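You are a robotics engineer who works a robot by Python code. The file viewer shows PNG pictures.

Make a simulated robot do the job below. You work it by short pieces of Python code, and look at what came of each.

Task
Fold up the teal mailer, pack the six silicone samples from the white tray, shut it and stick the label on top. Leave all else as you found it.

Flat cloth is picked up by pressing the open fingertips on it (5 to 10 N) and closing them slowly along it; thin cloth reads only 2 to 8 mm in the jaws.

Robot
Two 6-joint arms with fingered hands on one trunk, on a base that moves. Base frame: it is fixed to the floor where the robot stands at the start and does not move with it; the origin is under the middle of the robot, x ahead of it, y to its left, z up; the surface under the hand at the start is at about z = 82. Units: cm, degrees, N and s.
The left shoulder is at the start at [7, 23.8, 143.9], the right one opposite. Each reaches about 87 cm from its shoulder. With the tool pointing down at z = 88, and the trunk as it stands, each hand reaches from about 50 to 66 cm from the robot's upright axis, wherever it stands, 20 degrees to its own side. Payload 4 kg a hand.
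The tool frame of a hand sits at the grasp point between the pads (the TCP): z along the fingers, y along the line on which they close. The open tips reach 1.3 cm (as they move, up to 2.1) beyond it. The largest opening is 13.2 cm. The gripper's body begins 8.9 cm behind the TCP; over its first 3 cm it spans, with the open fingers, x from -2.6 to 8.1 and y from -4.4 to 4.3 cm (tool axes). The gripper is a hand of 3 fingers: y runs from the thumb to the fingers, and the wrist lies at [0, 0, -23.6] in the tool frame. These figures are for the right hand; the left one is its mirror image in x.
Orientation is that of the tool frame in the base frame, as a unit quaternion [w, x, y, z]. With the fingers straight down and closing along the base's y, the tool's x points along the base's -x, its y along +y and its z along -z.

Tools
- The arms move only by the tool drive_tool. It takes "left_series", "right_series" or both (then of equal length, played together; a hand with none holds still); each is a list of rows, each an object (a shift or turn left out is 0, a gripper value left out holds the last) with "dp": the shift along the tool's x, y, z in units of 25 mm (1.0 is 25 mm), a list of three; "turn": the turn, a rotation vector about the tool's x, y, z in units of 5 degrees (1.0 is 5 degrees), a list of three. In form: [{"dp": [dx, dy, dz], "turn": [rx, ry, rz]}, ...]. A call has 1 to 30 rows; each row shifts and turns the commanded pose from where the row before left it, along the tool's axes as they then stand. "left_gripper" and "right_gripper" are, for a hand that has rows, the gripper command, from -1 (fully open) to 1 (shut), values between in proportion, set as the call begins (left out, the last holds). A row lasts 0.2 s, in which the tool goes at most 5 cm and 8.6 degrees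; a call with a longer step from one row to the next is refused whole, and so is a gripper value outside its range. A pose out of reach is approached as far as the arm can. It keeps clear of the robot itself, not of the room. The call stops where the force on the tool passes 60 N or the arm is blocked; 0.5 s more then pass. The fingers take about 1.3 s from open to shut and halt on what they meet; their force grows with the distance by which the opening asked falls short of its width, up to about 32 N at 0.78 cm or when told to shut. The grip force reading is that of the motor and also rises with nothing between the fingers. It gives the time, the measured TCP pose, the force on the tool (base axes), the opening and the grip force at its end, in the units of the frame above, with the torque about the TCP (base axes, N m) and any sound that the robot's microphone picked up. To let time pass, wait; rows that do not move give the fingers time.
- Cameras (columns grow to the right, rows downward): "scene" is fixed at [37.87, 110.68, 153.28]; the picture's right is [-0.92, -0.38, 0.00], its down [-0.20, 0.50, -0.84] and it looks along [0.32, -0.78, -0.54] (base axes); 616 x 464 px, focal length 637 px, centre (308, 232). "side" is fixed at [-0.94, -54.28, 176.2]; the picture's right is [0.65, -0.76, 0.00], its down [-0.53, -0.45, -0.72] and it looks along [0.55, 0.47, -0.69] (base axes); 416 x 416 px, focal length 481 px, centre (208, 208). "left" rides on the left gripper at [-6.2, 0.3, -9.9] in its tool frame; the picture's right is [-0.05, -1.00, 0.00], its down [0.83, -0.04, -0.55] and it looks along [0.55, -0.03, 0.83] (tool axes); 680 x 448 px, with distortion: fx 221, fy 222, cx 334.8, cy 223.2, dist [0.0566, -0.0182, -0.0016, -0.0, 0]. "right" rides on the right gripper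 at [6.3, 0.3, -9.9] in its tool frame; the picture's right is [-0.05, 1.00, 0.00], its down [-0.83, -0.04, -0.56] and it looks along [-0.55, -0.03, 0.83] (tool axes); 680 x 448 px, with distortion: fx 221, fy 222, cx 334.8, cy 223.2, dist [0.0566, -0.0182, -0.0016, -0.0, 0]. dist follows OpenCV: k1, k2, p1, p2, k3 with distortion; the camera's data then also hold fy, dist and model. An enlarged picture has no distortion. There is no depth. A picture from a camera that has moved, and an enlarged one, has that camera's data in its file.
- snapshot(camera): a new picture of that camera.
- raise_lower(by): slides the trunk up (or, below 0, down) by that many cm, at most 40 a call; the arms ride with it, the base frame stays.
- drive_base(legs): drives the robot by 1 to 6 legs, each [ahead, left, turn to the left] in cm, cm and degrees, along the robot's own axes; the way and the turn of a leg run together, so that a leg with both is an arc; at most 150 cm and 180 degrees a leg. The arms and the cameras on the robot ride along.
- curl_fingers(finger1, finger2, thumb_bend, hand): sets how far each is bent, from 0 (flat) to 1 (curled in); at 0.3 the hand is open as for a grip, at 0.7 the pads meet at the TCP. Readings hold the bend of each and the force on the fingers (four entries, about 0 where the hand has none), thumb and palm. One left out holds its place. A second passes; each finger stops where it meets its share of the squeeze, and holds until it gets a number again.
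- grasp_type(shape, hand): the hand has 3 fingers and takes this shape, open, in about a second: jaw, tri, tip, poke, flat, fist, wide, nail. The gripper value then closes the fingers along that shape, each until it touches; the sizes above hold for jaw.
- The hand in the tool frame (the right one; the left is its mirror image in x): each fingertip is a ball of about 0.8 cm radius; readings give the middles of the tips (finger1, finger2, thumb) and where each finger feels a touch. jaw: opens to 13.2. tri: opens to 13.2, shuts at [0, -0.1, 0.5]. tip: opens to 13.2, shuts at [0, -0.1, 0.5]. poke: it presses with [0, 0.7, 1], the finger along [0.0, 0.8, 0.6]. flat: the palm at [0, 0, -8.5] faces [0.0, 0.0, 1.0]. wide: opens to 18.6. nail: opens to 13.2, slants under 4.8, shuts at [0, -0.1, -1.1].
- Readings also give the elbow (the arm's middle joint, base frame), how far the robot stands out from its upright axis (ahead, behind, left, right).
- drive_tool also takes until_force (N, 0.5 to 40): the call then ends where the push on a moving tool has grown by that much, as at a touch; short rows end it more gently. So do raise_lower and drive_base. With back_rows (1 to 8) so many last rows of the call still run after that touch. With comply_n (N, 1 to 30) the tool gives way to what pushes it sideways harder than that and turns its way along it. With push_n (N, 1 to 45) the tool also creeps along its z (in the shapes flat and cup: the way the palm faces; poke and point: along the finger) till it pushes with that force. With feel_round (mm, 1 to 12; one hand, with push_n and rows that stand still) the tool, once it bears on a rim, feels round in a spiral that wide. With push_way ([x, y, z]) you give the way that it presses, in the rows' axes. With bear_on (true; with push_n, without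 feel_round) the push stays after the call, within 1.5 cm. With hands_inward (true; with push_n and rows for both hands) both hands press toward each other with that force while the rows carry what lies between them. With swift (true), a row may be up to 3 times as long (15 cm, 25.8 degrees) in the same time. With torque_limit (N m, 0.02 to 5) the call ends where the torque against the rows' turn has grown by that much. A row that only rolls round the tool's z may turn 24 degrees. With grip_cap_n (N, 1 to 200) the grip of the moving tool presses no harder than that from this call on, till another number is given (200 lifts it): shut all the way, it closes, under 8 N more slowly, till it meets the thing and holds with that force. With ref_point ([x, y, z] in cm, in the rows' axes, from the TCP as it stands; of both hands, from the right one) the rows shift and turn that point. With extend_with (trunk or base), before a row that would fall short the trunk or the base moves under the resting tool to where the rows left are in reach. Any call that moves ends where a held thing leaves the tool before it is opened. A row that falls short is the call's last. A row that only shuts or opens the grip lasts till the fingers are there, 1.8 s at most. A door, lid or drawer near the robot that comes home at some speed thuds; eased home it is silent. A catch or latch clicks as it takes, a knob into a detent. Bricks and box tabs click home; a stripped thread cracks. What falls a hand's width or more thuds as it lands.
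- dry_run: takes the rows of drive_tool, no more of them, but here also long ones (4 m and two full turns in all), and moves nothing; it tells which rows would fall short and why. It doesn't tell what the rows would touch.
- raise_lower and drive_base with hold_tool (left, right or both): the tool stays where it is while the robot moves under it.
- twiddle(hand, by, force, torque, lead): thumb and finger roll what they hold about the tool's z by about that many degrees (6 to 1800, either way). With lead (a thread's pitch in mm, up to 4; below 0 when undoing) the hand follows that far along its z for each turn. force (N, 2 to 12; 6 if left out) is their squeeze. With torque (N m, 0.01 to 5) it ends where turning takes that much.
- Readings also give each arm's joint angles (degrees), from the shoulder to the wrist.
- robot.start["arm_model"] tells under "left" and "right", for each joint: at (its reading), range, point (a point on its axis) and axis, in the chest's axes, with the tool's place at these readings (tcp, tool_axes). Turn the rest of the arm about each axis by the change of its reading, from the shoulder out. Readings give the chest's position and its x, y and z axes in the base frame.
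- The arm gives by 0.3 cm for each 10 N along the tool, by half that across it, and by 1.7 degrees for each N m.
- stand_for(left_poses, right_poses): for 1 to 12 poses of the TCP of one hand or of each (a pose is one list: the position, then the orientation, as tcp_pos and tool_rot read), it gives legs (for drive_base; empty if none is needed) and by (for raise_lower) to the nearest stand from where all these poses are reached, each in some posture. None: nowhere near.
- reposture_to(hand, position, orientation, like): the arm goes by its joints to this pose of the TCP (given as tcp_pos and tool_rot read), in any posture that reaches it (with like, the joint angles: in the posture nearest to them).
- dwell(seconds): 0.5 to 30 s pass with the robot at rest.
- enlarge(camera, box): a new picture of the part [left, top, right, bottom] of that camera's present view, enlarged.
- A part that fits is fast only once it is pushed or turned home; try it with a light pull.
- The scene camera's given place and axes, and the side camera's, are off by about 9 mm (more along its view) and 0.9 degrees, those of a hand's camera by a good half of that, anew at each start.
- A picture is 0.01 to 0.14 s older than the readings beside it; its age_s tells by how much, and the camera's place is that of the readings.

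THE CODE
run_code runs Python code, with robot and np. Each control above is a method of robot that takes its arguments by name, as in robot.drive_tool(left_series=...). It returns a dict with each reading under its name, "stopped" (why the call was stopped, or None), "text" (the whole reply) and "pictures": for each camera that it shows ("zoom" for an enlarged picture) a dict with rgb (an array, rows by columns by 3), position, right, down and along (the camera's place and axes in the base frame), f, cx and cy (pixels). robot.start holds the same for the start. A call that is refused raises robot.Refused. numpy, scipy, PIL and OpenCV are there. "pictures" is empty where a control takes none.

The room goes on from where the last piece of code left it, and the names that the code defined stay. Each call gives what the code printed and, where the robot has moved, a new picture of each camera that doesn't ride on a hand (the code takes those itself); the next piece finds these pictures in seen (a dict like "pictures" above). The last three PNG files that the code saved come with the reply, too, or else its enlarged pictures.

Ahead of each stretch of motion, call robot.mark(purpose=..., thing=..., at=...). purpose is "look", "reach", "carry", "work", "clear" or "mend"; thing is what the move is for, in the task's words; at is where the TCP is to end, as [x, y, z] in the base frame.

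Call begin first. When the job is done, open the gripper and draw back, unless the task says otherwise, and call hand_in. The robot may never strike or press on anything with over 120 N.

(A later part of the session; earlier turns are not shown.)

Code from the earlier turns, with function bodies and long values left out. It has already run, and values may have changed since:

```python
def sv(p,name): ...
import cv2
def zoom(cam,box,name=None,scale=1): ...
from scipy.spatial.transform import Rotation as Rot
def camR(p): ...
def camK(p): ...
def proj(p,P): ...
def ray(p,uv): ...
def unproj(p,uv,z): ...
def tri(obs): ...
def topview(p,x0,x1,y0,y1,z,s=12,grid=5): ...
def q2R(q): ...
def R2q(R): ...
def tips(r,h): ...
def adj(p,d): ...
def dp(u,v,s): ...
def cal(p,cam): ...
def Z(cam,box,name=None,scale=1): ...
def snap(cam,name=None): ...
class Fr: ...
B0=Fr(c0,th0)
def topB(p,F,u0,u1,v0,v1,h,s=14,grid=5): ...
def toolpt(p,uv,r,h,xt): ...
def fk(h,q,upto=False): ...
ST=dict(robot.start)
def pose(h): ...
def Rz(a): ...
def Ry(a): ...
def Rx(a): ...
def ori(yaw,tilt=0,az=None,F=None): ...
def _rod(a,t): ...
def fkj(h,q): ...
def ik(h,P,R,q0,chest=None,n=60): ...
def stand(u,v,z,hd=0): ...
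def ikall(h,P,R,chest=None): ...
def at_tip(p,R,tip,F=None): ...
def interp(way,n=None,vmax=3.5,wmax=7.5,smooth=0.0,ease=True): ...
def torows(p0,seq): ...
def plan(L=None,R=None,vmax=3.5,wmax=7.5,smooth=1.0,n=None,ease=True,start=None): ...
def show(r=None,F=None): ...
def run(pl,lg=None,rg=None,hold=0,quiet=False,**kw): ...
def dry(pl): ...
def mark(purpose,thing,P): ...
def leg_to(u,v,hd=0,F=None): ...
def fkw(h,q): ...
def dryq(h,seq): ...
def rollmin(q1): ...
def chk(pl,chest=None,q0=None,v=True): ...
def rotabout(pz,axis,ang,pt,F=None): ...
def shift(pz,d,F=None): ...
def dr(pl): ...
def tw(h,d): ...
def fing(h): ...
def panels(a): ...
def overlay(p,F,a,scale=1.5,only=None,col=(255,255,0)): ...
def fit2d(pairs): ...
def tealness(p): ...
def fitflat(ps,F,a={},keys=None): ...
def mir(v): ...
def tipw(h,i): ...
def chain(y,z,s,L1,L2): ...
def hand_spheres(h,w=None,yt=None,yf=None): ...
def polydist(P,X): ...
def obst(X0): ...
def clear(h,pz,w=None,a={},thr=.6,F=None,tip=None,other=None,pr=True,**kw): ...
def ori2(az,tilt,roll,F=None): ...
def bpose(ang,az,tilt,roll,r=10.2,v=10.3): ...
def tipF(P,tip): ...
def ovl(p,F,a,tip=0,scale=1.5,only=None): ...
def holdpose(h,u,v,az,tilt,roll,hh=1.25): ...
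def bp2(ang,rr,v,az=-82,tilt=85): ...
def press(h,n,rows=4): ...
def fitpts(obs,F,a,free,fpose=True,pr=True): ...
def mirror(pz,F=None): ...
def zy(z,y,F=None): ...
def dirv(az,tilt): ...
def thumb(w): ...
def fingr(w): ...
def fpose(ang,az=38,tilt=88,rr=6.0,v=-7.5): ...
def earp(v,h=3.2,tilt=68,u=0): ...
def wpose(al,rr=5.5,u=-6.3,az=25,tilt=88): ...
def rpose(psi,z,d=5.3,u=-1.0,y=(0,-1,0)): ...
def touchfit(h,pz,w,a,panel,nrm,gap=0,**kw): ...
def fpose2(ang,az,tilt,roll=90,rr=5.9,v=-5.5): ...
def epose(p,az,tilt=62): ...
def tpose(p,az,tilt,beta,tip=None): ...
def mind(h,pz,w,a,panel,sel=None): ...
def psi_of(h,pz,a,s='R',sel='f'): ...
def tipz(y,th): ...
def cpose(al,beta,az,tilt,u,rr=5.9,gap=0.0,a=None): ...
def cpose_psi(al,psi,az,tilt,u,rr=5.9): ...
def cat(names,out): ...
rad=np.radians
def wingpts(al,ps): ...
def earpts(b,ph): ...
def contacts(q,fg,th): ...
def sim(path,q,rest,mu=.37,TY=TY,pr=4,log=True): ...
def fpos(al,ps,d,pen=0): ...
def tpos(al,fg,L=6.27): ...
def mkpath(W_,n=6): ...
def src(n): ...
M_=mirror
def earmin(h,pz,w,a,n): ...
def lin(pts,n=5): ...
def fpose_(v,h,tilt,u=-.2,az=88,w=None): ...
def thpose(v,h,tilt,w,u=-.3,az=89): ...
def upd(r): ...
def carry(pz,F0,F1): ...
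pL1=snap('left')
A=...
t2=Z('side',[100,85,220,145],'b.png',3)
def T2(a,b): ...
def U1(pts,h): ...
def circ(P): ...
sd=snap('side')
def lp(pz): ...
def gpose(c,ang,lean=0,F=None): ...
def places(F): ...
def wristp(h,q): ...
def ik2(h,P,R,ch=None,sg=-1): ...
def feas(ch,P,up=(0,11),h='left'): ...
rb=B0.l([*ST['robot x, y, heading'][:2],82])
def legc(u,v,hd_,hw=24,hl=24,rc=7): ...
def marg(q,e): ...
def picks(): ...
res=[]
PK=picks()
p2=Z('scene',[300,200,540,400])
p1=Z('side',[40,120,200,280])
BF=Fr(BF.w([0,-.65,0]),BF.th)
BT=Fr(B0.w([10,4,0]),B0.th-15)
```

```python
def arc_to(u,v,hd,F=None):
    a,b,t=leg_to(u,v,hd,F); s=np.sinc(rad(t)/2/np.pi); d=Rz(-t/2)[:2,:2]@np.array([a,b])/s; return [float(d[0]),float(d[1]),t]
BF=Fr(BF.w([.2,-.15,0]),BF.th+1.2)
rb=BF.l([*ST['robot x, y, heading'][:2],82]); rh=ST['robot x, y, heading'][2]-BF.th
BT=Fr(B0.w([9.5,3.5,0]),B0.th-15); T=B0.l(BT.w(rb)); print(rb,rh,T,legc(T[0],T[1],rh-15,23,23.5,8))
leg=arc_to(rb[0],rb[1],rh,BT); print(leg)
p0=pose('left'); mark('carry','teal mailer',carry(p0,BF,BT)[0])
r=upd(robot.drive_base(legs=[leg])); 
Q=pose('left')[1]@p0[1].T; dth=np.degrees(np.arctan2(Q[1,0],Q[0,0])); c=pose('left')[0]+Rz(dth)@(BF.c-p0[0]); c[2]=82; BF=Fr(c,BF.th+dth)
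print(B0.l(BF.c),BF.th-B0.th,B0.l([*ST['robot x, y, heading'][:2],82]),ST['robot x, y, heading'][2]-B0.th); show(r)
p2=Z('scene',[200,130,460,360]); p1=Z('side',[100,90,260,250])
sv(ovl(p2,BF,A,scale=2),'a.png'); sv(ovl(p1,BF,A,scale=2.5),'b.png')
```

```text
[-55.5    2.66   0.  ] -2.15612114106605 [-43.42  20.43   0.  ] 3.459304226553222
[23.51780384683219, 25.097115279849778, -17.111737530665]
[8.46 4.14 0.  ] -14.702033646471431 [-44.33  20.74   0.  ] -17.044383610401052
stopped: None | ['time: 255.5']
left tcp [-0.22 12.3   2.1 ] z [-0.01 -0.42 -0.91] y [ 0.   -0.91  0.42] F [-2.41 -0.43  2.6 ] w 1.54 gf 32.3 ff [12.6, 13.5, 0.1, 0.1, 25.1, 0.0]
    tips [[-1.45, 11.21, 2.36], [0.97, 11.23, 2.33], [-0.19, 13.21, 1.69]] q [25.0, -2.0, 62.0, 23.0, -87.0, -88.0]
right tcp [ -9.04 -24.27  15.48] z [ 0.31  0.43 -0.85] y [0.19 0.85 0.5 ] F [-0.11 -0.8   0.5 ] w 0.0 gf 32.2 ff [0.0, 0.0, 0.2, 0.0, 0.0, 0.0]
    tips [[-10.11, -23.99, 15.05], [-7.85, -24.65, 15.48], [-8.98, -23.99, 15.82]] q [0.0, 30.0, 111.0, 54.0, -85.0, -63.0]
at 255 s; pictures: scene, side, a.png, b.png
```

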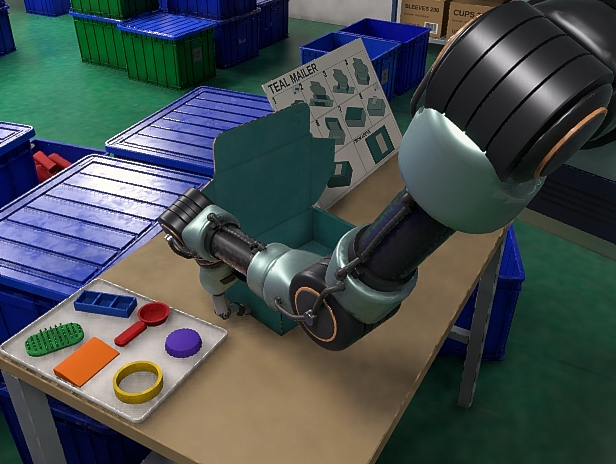

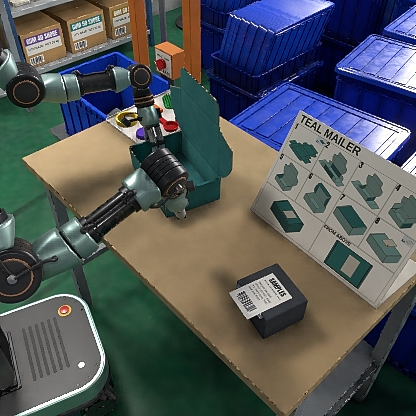

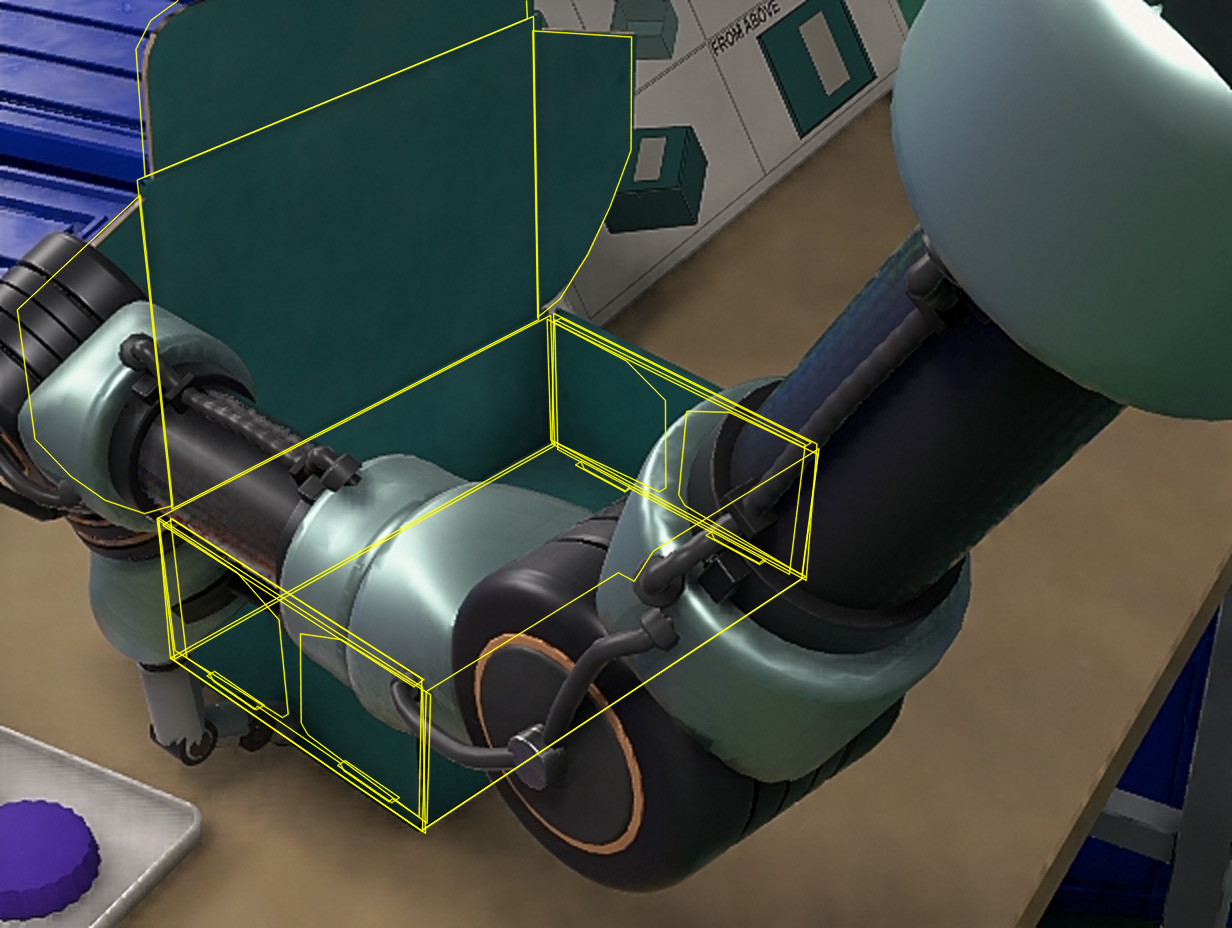

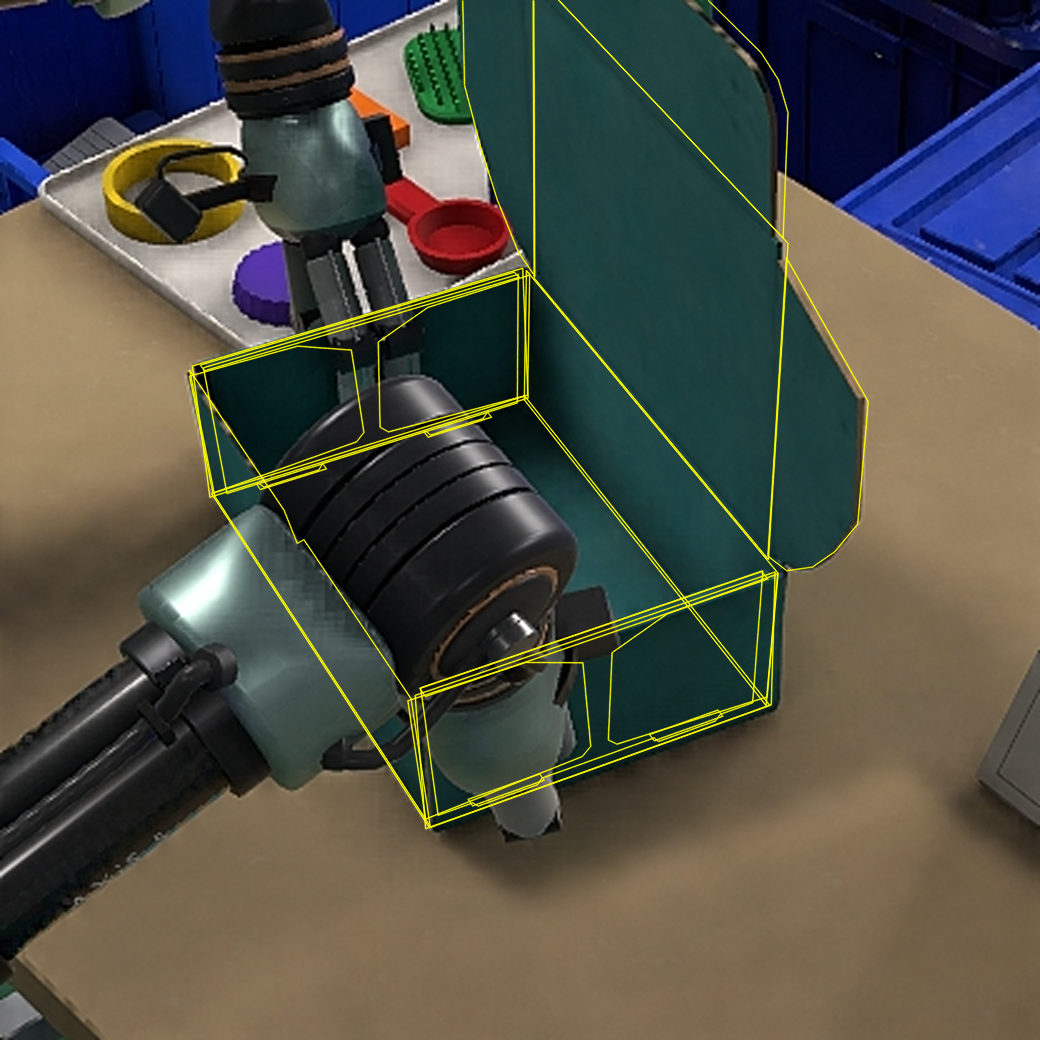

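```python
BF=Fr(BF.w([1.3,-.1,0]),BF.th)
s7=M_((BF.w([-.22,-12.3,1.65]),ori2(90,15,0)))
mark('work','teal mailer: left inner wall tabs',M_(fpose_(-12.0,8.4,18,w=2.4,u=0))[0])
r=run(plan(L=[s7],n=5)); 
up=M_((BF.w([-.2,-12.2,7.0]),ori2(89,16,0))); t1_=M_(fpose_(-10.9,9.7,18,w=2.4,u=0)); t2_=M_(fpose_(-12.0,9.1,18,w=2.4,u=0))
pl=plan(L=[up,t1_,t2_],vmax=1.8,smooth=.6); chk(pl)
r=run({'left':[pose('left')]*2+pl['left']},lg=1-2*2.4/18.6); fing('left')
pR=snap('right'); sv(ovl(pR,BF,A),'r.png'); pL=snap('left'); sv(ovl(pL,BF,A),'l.png')
```

```text
stopped: None | ['time: 256.9', "left joints allow a turn about the tool's z of: [80.0, -250.0]"]
left tcp [-0.24 12.32  2.1 ] z [ 0.   -0.26 -0.97] y [-0.   -0.97  0.26] F [-2.99  0.2   7.2 ] w 1.55 gf 32.4 ff [11.9, 13.5, 0.1, 0.1, 26.0, 0.0]
    tips [[-1.38, 11.31, 2.11], [0.97, 11.25, 2.1], [-0.27, 13.3, 1.74]] q [28.0, -7.0, 60.0, 9.0, -86.0, -85.0]
right tcp [-10.28 -24.24  15.42] z [ 0.31  0.43 -0.85] y [0.19 0.85 0.5 ] F [-0.67 -0.48  0.2 ] w 0.0 gf 32.1 ff [0.0, 0.1, 0.0, 0.0, 0.1, 0.0]
    tips [[-11.34, -23.96, 14.99], [-9.08, -24.62, 15.42], [-10.21, -23.96, 15.76]] q [0.0, 30.0, 111.0, 54.0, -85.0, -63.0]
left rows 6 bad [] rollmargin 5.5 maxstep 4 end [ 27.  -3.  72.  15. -98. -82.] min [ 27.  -6.  60.  10. -98. -85.] max [ 28.  -3.  72.  15. -87. -81.]
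  !! heard: click, click
stopped: None | ['time: 260.6', "left joints allow a turn about the tool's z of: [90.0, -250.0]", 'heard: click, click']
left tcp [ 0.14 14.11  8.55] z [ 0.01 -0.31 -0.95] y [ 0.04 -0.95  0.31] F [-0.19  0.46  0.5 ] w 2.46 gf 0.0 ff [0.1, 0.0, 0.0, 0.0, 0.0, 0.0]
    tips [[-0.96, 12.12, 8.68], [1.48, 12.14, 8.75], [0.09, 15.94, 7.5]] q [27.0, -4.0, 73.0, 15.0, -98.0, -82.0]
right tcp [-10.37 -24.19  15.43] z [ 0.31  0.43 -0.85] y [0.19 0.85 0.5 ] F [ 0.8  -1.73 -0.7 ] w 0.0 gf 32.2 ff [0.0, 0.0, 0.1, 0.0, 0.1, 0.0]
    tips [[-11.44, -23.92, 15.0], [-9.18, -24.57, 15.43], [-10.31, -23.92, 15.77]] q [0.0, 30.0, 111.0, 54.0, -85.0, -63.0]
left bend [0.63, 0.63, 0.63] tips [[-1.18, 1.89, 0.48], [1.26, 1.98, 0.44], [0.02, -2.07, 0.43]] touch None T [ 0.04 -0.02  0.02]
at 261 s; pictures: scene, side, r.png, l.png
```

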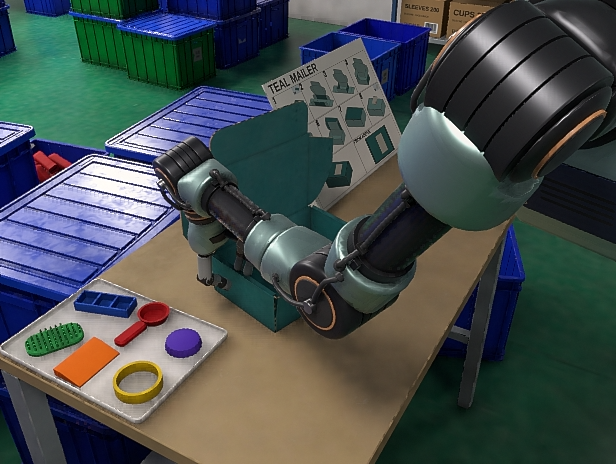

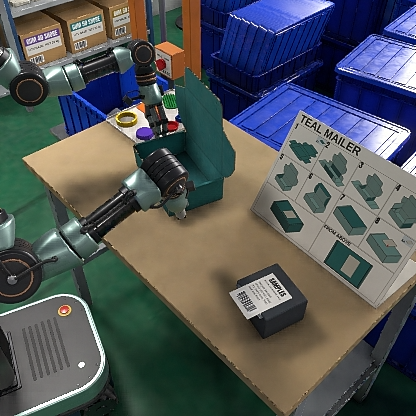

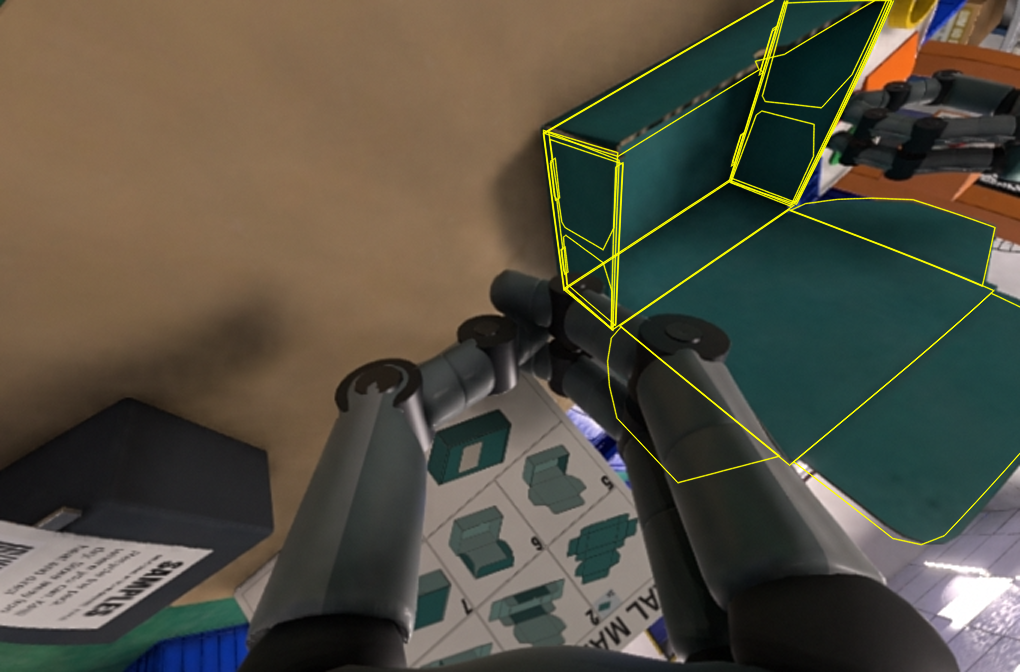

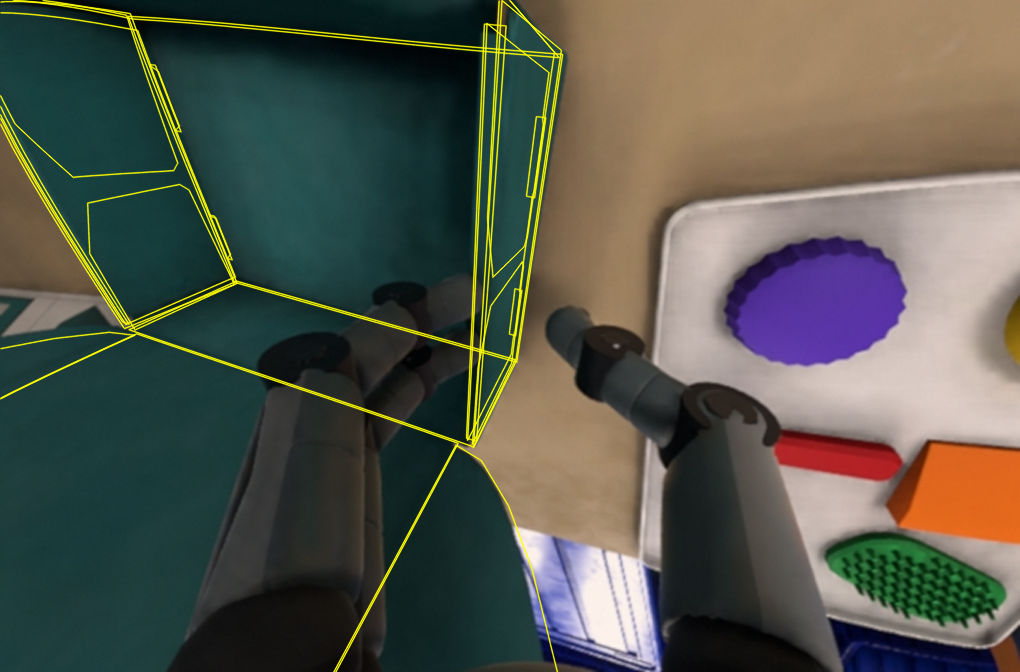

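```python
r=upd(robot.drive_tool(left_series=[{'dp':[0,0,0]}]*4,push_n=20,push_way=tw('left',[0,0,-1]))); show(r)
pa=Z('side',[135,120,195,180],'a.png',2); pR=Z('right',[440,0,620,150],'r.png',1)
print([round(legc(-44.3+1.3*t,20.7+7.3*t,-17-29*t,23,23.5,8),1) for t in np.linspace(0,1,6)])
for z in(20,25): print(z,[(Rz(17).dot(x-B0.l([*ST['robot x, y, heading'][:2],82])))[:2].round(0).tolist() for x in B0.l(unproj(snap('side'),np.array([[0,316],[65,294],[86,301],[106,360],[100,380],[45,409]]),z))])
```

```text
stopped: None | ['time: 261.9', "left joints allow a turn about the tool's z of: [90.0, -250.0]"]
left tcp [ 0.39 13.91  8.17] z [ 0.02 -0.33 -0.95] y [ 0.03 -0.94  0.33] F [-2.43  1.5  18.3 ] w 2.53 gf 0.1 ff [11.9, 6.7, 0.0, 0.0, 0.1, 0.0]
    tips [[-0.69, 11.66, 8.37], [1.59, 11.84, 8.41], [0.35, 15.72, 7.09]] q [27.0, -3.0, 71.0, 16.0, -96.0, -82.0]
right tcp [-10.43 -24.14  15.54] z [ 0.31  0.43 -0.85] y [0.19 0.85 0.5 ] F [0.87 0.24 0.2 ] w 0.0 gf 31.6 ff [0.0, 0.0, 0.1, 0.1, 0.0, 0.0]
    tips [[-11.5, -23.87, 15.11], [-9.24, -24.52, 15.54], [-10.37, -23.87, 15.88]] q [0.0, 29.0, 111.0, 53.0, -85.0, -63.0]
[np.float64(3.8), np.float64(3.5), np.float64(3.5), np.float64(3.6), np.float64(3.5), np.float64(3.3)]
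20 [[-8.0, 23.0], [16.0, 23.0], [23.0, 16.0], [22.0, -11.0], [18.0, -17.0], [-1.0, -19.0]]
25 [[-7.0, 19.0], [16.0, 19.0], [22.0, 12.0], [22.0, -14.0], [18.0, -20.0], [0.0, -22.0]]
at 262 s; pictures: scene, side, a.png, r.png
```

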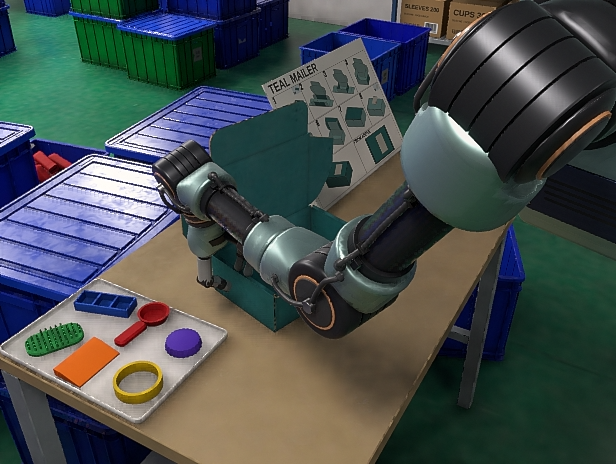

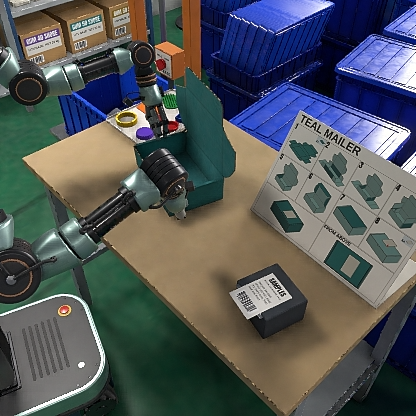

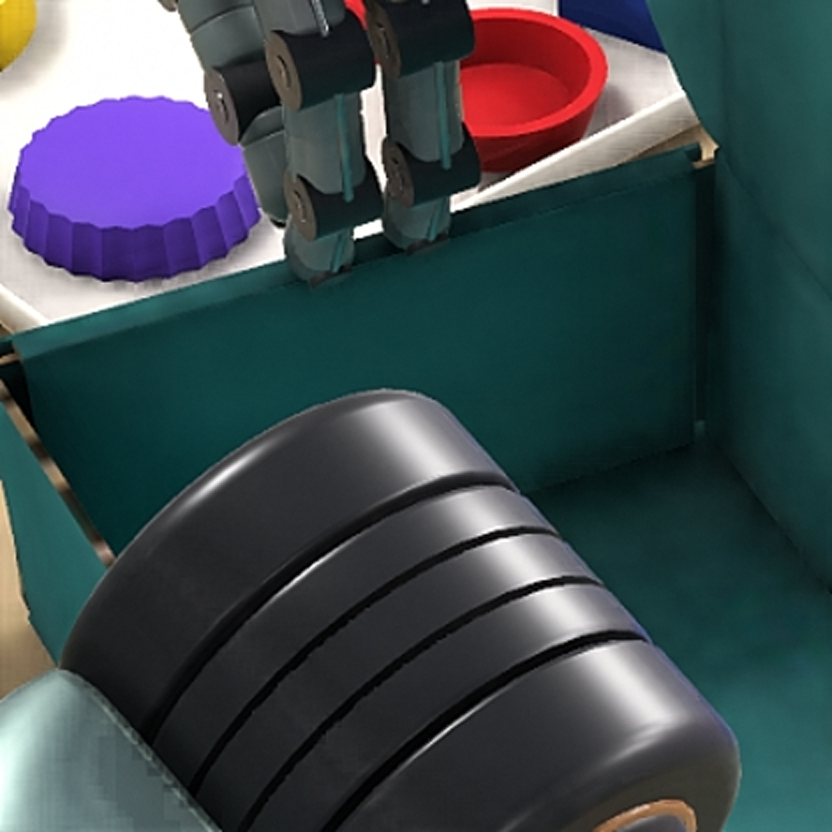

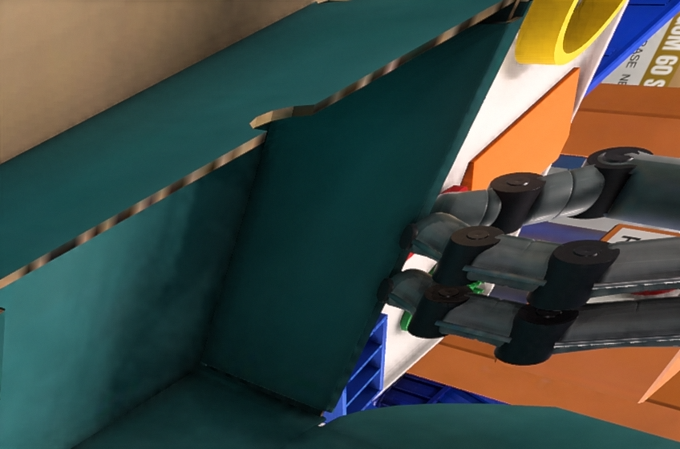

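```python
def G_(w): return 1-2*w/18.6
angB=BF.th-B0.th
g=gpose([16.15,28.35,1.25],-90+angB,8); pre=shift(g,[-1,.3,8.5],B0)
pl=plan(L=[shift(pose('left'),[0,.5,3]),pre],smooth=1.2,vmax=3); chk(pl)
mark('reach','purple silicone sample',g[0])
r=run({'left':pl['left'][:2]},quiet=True); r=run({'left':pl['left'][2:]},lg=G_(7.2),quiet=True); print(r['stopped'])
pA=snap('left')
r=upd(robot.drive_base(legs=[arc_to(-42.7,28,-46)],hold_tool='left')); show(r,B0)
print(B0.l([*ST['robot x, y, heading'][:2],82]),ST['robot x, y, heading'][2]-B0.th,ST['chest position'])
pL=snap('left'); sv(cv2.resize(pL['rgb'],None,fx=2,fy=2,interpolation=cv2.INTER_CUBIC),'l.png')
```

```text
left rows 6 bad [] rollmargin 9.6 maxstep 4 end [ 20.   2.  87.   2. -99. -88.] min [  20.   -2.   72.    2. -101.  -88.] max [ 28.   2.  87.  17. -97. -82.]
None
stopped: None | ['time: 269.0']
left tcp [15.01 28.5  10.2 ] z [ 0.14 -0.03 -0.99] y [-0.26 -0.97 -0.01] F [-0.34  0.26  0.  ] w 7.21 gf 0.1 ff [0.0, 0.1, 0.0, 0.1, 0.0, 0.1]
    tips [[12.77, 24.53, 9.44], [15.14, 23.95, 9.86], [16.34, 32.78, 9.86]] q [-10.0, 45.0, 112.0, 38.0, -90.0, -44.0]
right tcp [-27.96 -23.62  15.62] z [ 0.52  0.09 -0.85] y [0.73 0.48 0.5 ] F [-0.19 -0.93  0.2 ] w 0.0 gf 32.1 ff [0.0, 0.0, 0.1, 0.0, 0.0, 0.1]
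    tips [[-28.55, -22.68, 15.19], [-27.37, -24.71, 15.62], [-27.73, -23.46, 15.96]] q [0.0, 30.0, 111.0, 54.0, -85.0, -63.0]
[-43.32  27.8    0.  ] -46.044383610401056 [27.56, 53.21, 137.89]
at 269 s; pictures: scene, side, l.png
```

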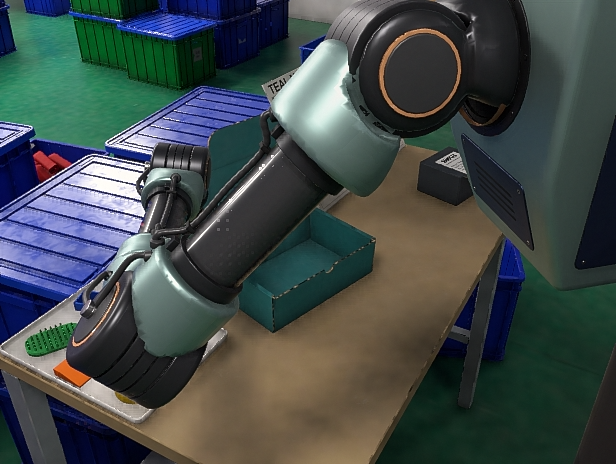

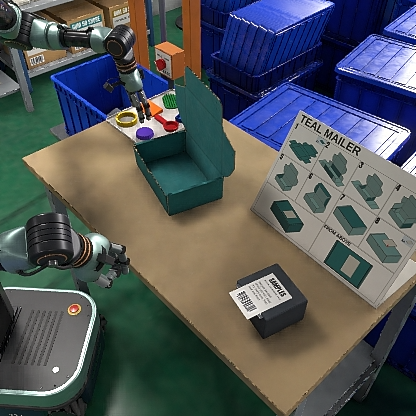

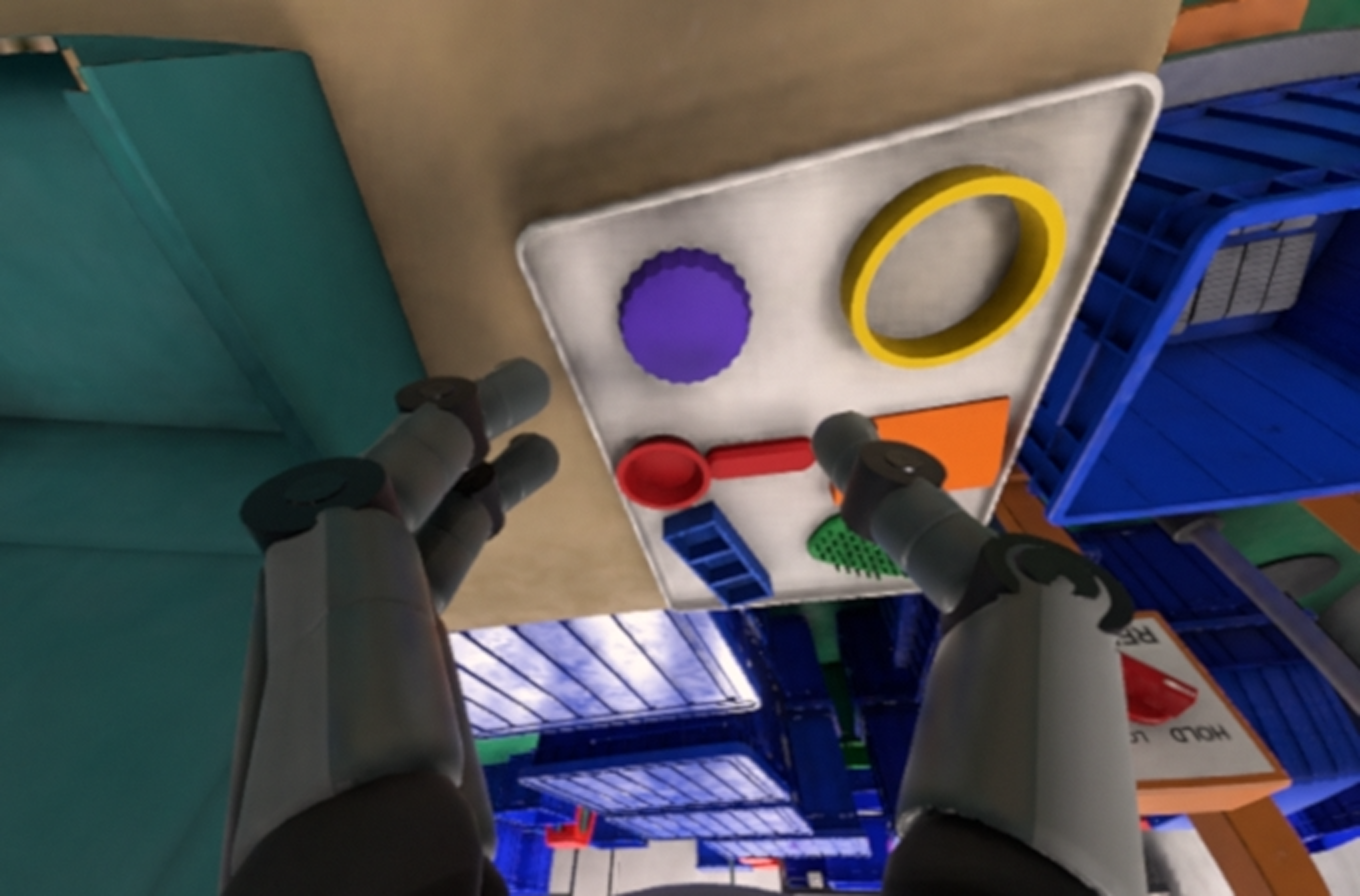

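```python
def UL(p,pts,h,s=2,F=None): return (F or B0).l(unproj(p,np.array([dp(*q,s) for q in pts]),82+h))[:,:2].round(2)
print('cup',circ(UL(pL,[(626,320),(683,269),(746,315),(685,383),(730,365),(640,365)],1.7)),'ring',circ(UL(pL,[(847,315),(915,366),(1010,315),(1065,235),(1020,184),(915,205)],2.05)))
print('rim -v outer',UL(pL,[(518,265),(565,370),(610,470)],1.15).tolist(),'inner',UL(pL,[(529,265),(574,368)],1.15).tolist(),'rim +v',UL(pL,[(1150,110),(1040,360),(1160,112),(1047,363)],1.15).tolist())
print('scr',UL(pL,[(1008,398)],.5),UL(pL,[(993,485)],1.55),'bowl',UL(pL,[(663,473)],1.7))
print('knob',B0.l(tri([(t2,dp(635,95,3)),(pL,dp(1150,690,2))])[0]))
p2=Z('scene',[220,190,400,340]); p1=Z('side',[120,70,260,230])
sv(ovl(p2,BF,A,scale=2),'a.png'); sv(ovl(p1,BF,A,scale=2.5),'b.png')
```

```text
cup (array([16.16, 28.38]), np.float64(5.14)) ring (array([16.2 , 38.35]), np.float64(6.97))
rim -v outer [[12.35, 22.43], [17.18, 22.46], [23.91, 22.55]] inner [[12.43, 22.85], [17.17, 22.91]] rim +v [[12.24, 43.85], [21.23, 43.51], [12.36, 44.18], [21.47, 43.85]]
scr [[23.76 43.23]] [[29.04 43.32]] bowl [[24.22 25.57]]
knob [41.63 51.3   7.97]
at 269 s; pictures: a.png, b.png
```

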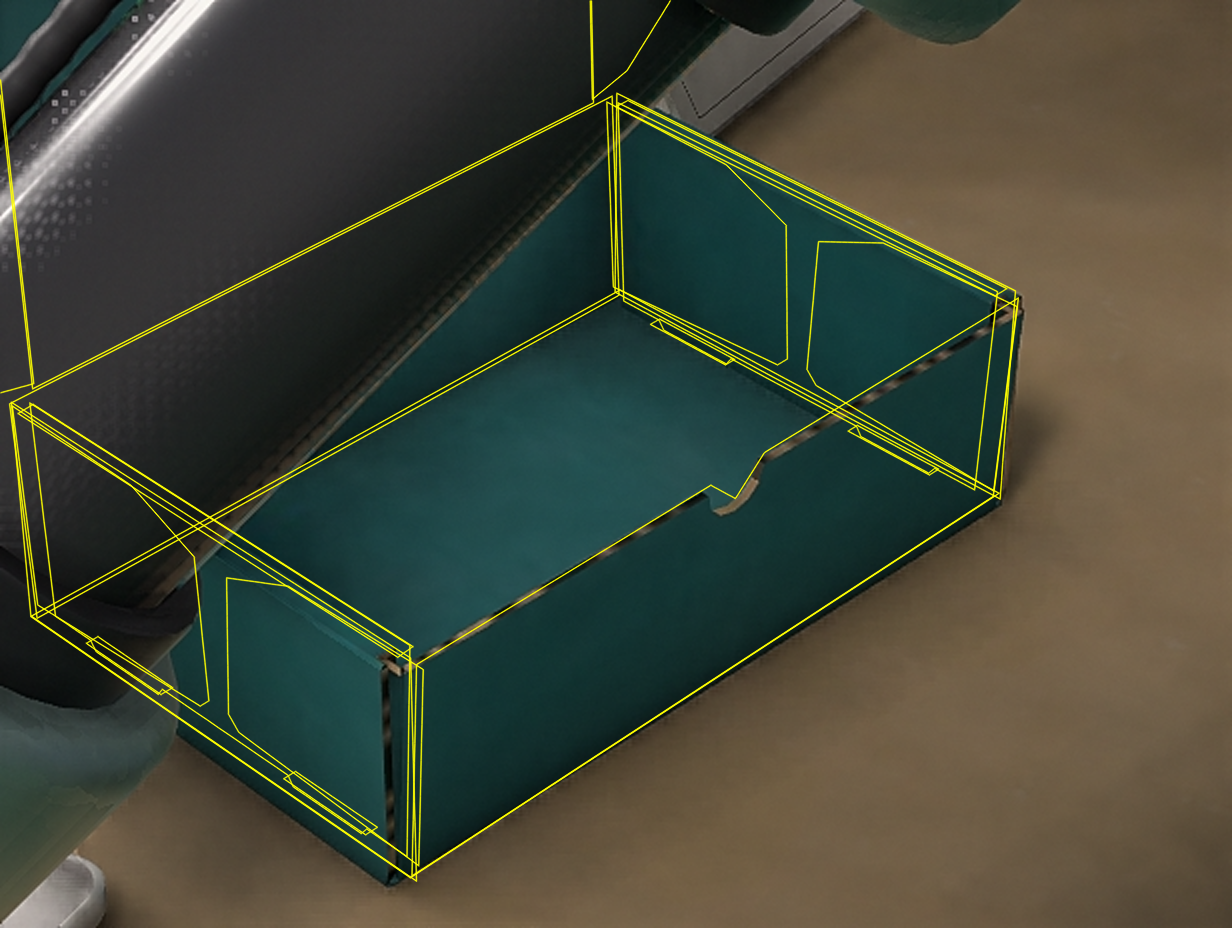

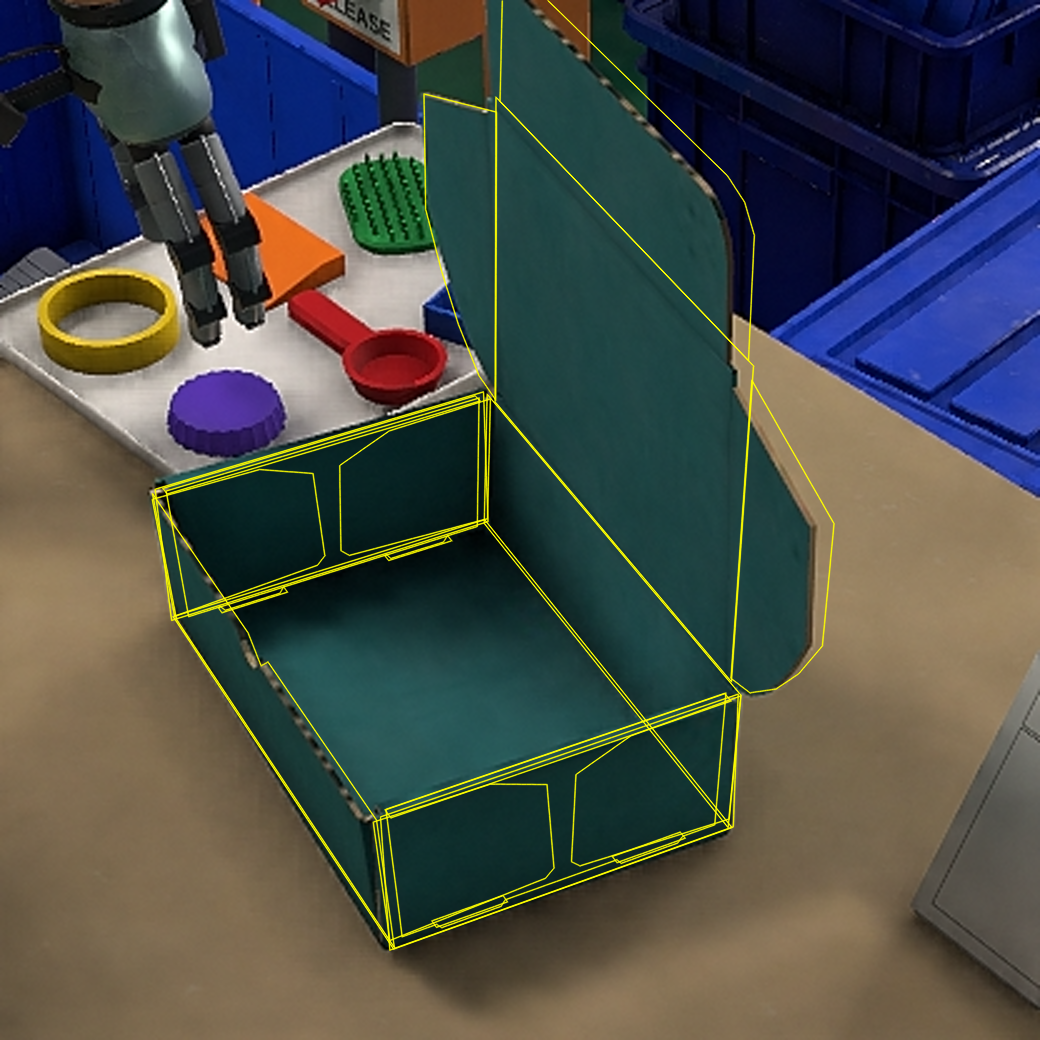

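```python
BF,A=fitpts([(p1,2.5,'f',5,152,490),(p1,2.5,'f',1,370,820),(p1,2.5,'base',0,390,950),(p1,2.5,'base',1,730,830),(p1,2.5,'dfR',5,814,525),(p1,2.5,'dfL',5,424,93),(p1,2.5,'lid',1,735,372),(p1,2.5,'lid',2,487,98),
  (p2,2,'base',3,390,882),(p2,2,'base',0,1000,500),(p2,2,'f',5,398,668),(p2,2,'f',1,1022,310),(pL,2,'f',5,58,40),(pL,2,'base',3,305,53)],BF,A,['f','b','lid'])
angB=BF.th-B0.th
def pathchk(pl,w,thr=.4,h='left'):
    for i,pz in enumerate(pl[h]):
        o={k:v for k,v in clear(h,pz,w,A,pr=False,thr=thr).items() if k not in('table','base','tray')}
        if o: print('   ',i,o)
def grab(w,cap=12,h='left'):
    r=upd(robot.drive_tool(**{h+'_series':[{'dp':[0,0,0]}],h+'_gripper':G_(max(w-1.6,0))},grip_cap_n=cap)); print('grab',ST[h+'_gripper_width'],ST[h+'_finger forces'],r['stopped']); return r
def letgo(w,h='left'):
    return upd(robot.drive_tool(**{h+'_series':[{'dp':[0,0,0]}],h+'_gripper':G_(w)}))
g=gpose([16.16,28.5,1.3],-99,8); pc=gpose([3.6,3.6,1.4],-90,9,BF)
def carrypath(g,pc,hh=11.2,lean=None,side=19):
    a=BF.l(g[0]); b=BF.l(pc[0]); up=shift(g,[0,0,3.5]); R=pc[1]
    return [up,(BF.w([min(a[0],1.5)*.5+min(b[0],1.5)*.5-.5,side,hh+.5]),Rot.from_matrix([g[1],R]).mean(weights=[.3,.7]).as_matrix()),(BF.w([min(b[0],2)-.5,b[1]+1,hh+.3]),R),shift(pc,[-.5,0,5]),pc]
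pl1=plan(L=[shift(g,[0,0,3],B0),g],vmax=2.2); chk(pl1)
pl2=plan(L=carrypath(g,pc),start={'left':g},vmax=3.2,smooth=1.2); chk(pl2); pathchk(pl2,7.0)
print([np.round(BF.l(p[0]),1).tolist() for p in pl2['left']]); clear('left',pc,7,A,thr=1.5)
```

```text
centre [9.81 3.93] dth -15.99 {'f': 85.4, 'b': 85.4, 'lid': 5.8} res [ -1.  -3.  -8.  -3.  -6.  -6.  -4.  -2.   1.   4.  -1.   1.  -1.  -1.   2.   0.   0.  -3.  -5.   2.   3.   2.  -2.  -1. -12.   3.  -9.   1.]
left rows 5 bad [] rollmargin 41.8 maxstep 4 end [ -7.  32.  96.  27. -82. -50.] min [ -9.  32.  96.  27. -90. -50.] max [ -7.  42. 109.  35. -82. -46.]
left rows 13 bad [] rollmargin 10.7 maxstep 13 end [ 20.   1.  73.  -4. -85. -60.] min [  -7.    1.   73.   -4. -105.  -61.] max [ 20.  35. 107.  30. -84. -47.]
    0 {'items': ('f1tip', -0.8)}
[[-0.7, 25.3, 3.3], [-0.6, 24.4, 6.1], [-0.4, 22.4, 8.3], [-0.2, 20.1, 10.4], [0.1, 17.5, 11.6], [0.4, 14.5, 11.6], [0.7, 11.4, 11.6], [1.1, 8.3, 11.6], [1.5, 5.5, 11.1], [2.3, 4.1, 9.1], [3.0, 3.7, 6.2], [3.4, 3.6, 3.1], [3.5, 3.6, 1.9]]
    {'base': ('f1tip', 0.0), 'lid': ('sbox', 1.2), 'beL': ('th2', 1.2), 'wL': ('th2', 1.4), 'rL': ('th2', 1.2), 'iL': ('th2', 1.1), 'table': ('f1tip', 0.4)}
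at 269 s; pictures: none, as the robot has not moved
```

```python
r=run(pl1,quiet=True); print(r['stopped'],B0.l(tips(ST,'left')).round(1).tolist(),ST['left_finger forces'])
grab(5.6)
assert 4.8<ST['left_gripper_width']<6.2
mark('carry','purple silicone sample',pc[0])
pl2=plan(L=carrypath(pose('left'),pc),vmax=3.2,smooth=1.2)
r=run(pl2); assert not r['stopped']
pL=snap('left','l.png')
```

```text
None [[14.3, 24.5, 1.4], [16.7, 24.1, 1.7], [17.0, 33.0, 1.6]] [5.1, 0.0, 0.1, 0.1, 0.0, 0.1]
grab 4.69 [6.9, 3.7, 0.0, 0.0, 6.5, 0.0] None
Traceback (most recent call last):
  File "code148", line 4, in <module>
    assert 4.8<ST['left_gripper_width']<6.2
           ^^^^^^^^^^^^^^^^^^^^^^^^^^^^^^^^
AssertionError
at 272 s; pictures: scene, side
```

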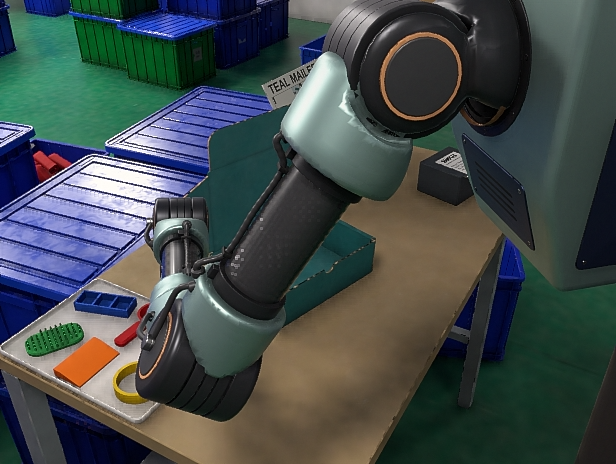

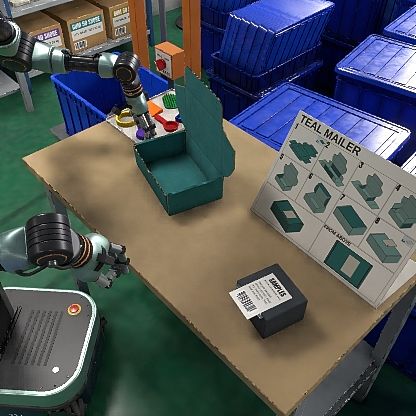

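```python
fing('left'); pL=Z('left',[230,120,490,330],'l.png',1)
```

```text
left bend [0.54, 0.56, 0.57] tips [[-1.09, 3.42, 0.55], [1.22, 3.25, 0.52], [0.01, -3.05, 0.34]] touch [[-1.35, 3.23, 1.13], [0.89, 2.66, 0.61], [-0.1, -2.42, 0.53]] T [-0.2   0.06 -0.03]
at 272 s; pictures: l.png
```

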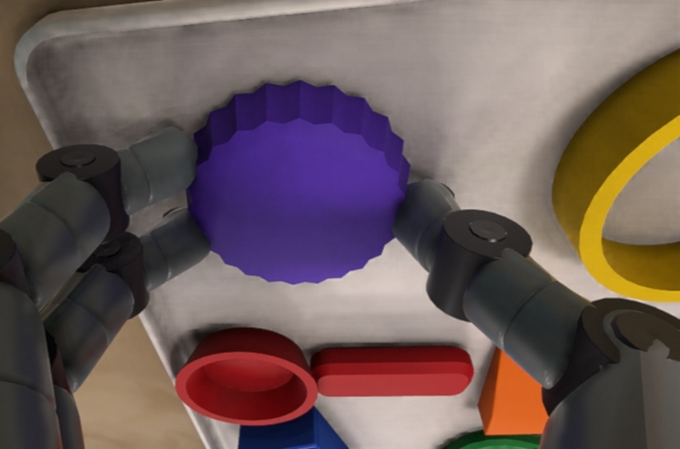

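```python
pc=gpose([3.6,3.5,1.65],-90,8,BF)
mark('carry','purple silicone sample',pc[0])
r=run(plan(L=carrypath(pose('left'),pc),vmax=3.2,smooth=1.2)); assert not r['stopped']
pL=snap('left','l.png')
```

```text
stopped: None | ['time: 274.5', "left joints allow a turn about the tool's z of: [110.0, -230.0]"]
left tcp [3.59 3.53 1.83] z [ 0.14  0.   -0.99] y [ 0. -1. -0.] F [0.2 0.3 0.4] w 4.6 gf 12.8 ff [4.8, 5.7, 0.0, 0.0, 10.1, 0.1]
    tips [[2.49, 0.25, 1.16], [4.79, 0.46, 1.55], [3.6, 6.55, 1.43]] q [20.0, 1.0, 73.0, -3.0, -86.0, -60.0]
right tcp [-28.85 -36.94  15.57] z [ 0.48  0.23 -0.85] y [0.57 0.66 0.5 ] F [ 0.22 -0.01 -0.6 ] w 0.0 gf 31.7 ff [0.0, 0.0, 0.0, 0.0, 0.0, 0.1]
    tips [[-29.66, -36.2, 15.14], [-27.97, -37.83, 15.57], [-28.67, -36.73, 15.91]] q [0.0, 30.0, 111.0, 54.0, -85.0, -63.0]
at 275 s; pictures: scene, side, l.png
```

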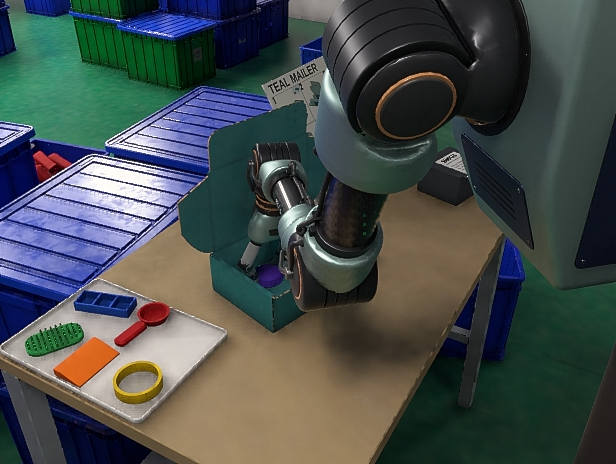

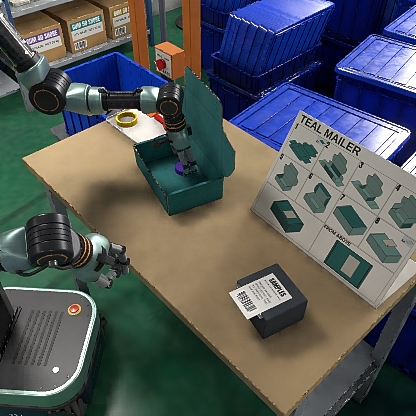

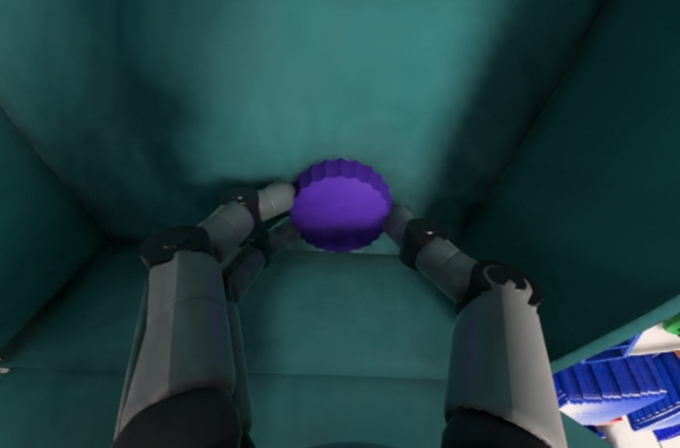

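```python
def outpath(hh=10.5):
    P,R=pose('left'); b=BF.l(P); return [(BF.w([b[0]-.5,b[1],b[2]+4.5]),R),(BF.w([min(b[0],2)-.5,b[1]+1.5,hh]),R)]
g=gpose([16.33,38.53,1.75],-120,8)
mark('clear','purple silicone sample',outpath()[-1][0]); letgo(6.3)
pl=plan(L=outpath()+[(BF.w([-1,20,11]),pose('left')[1]),shift(g,[-.6,-.5,5.5],B0)],vmax=3.4,smooth=1.2); chk(pl); pathchk(pl,7.9)
r=run({'left':pl['left'][:4]},quiet=True); pA=snap('left')
mark('reach','yellow silicone sample',g[0])
r=run({'left':pl['left'][4:]},lg=G_(7.9),quiet=True); print(r['stopped'])
pL=snap('left'); sv(np.vstack([cv2.resize(x['rgb'][60:360,140:560],None,fx=2.5,fy=2.5,interpolation=cv2.INTER_CUBIC) for x in(pA,pL)]),'l.png')
```

```text
left rows 13 bad [] rollmargin 11.3 maxstep 14 end [-38.  79. 108.  60. -51. -49.] min [ -38.    1.   75.   -3. -104.  -61.] max [ 20.  79. 110.  60. -51. -49.]
None
at 280 s; pictures: scene, side, l.png
```

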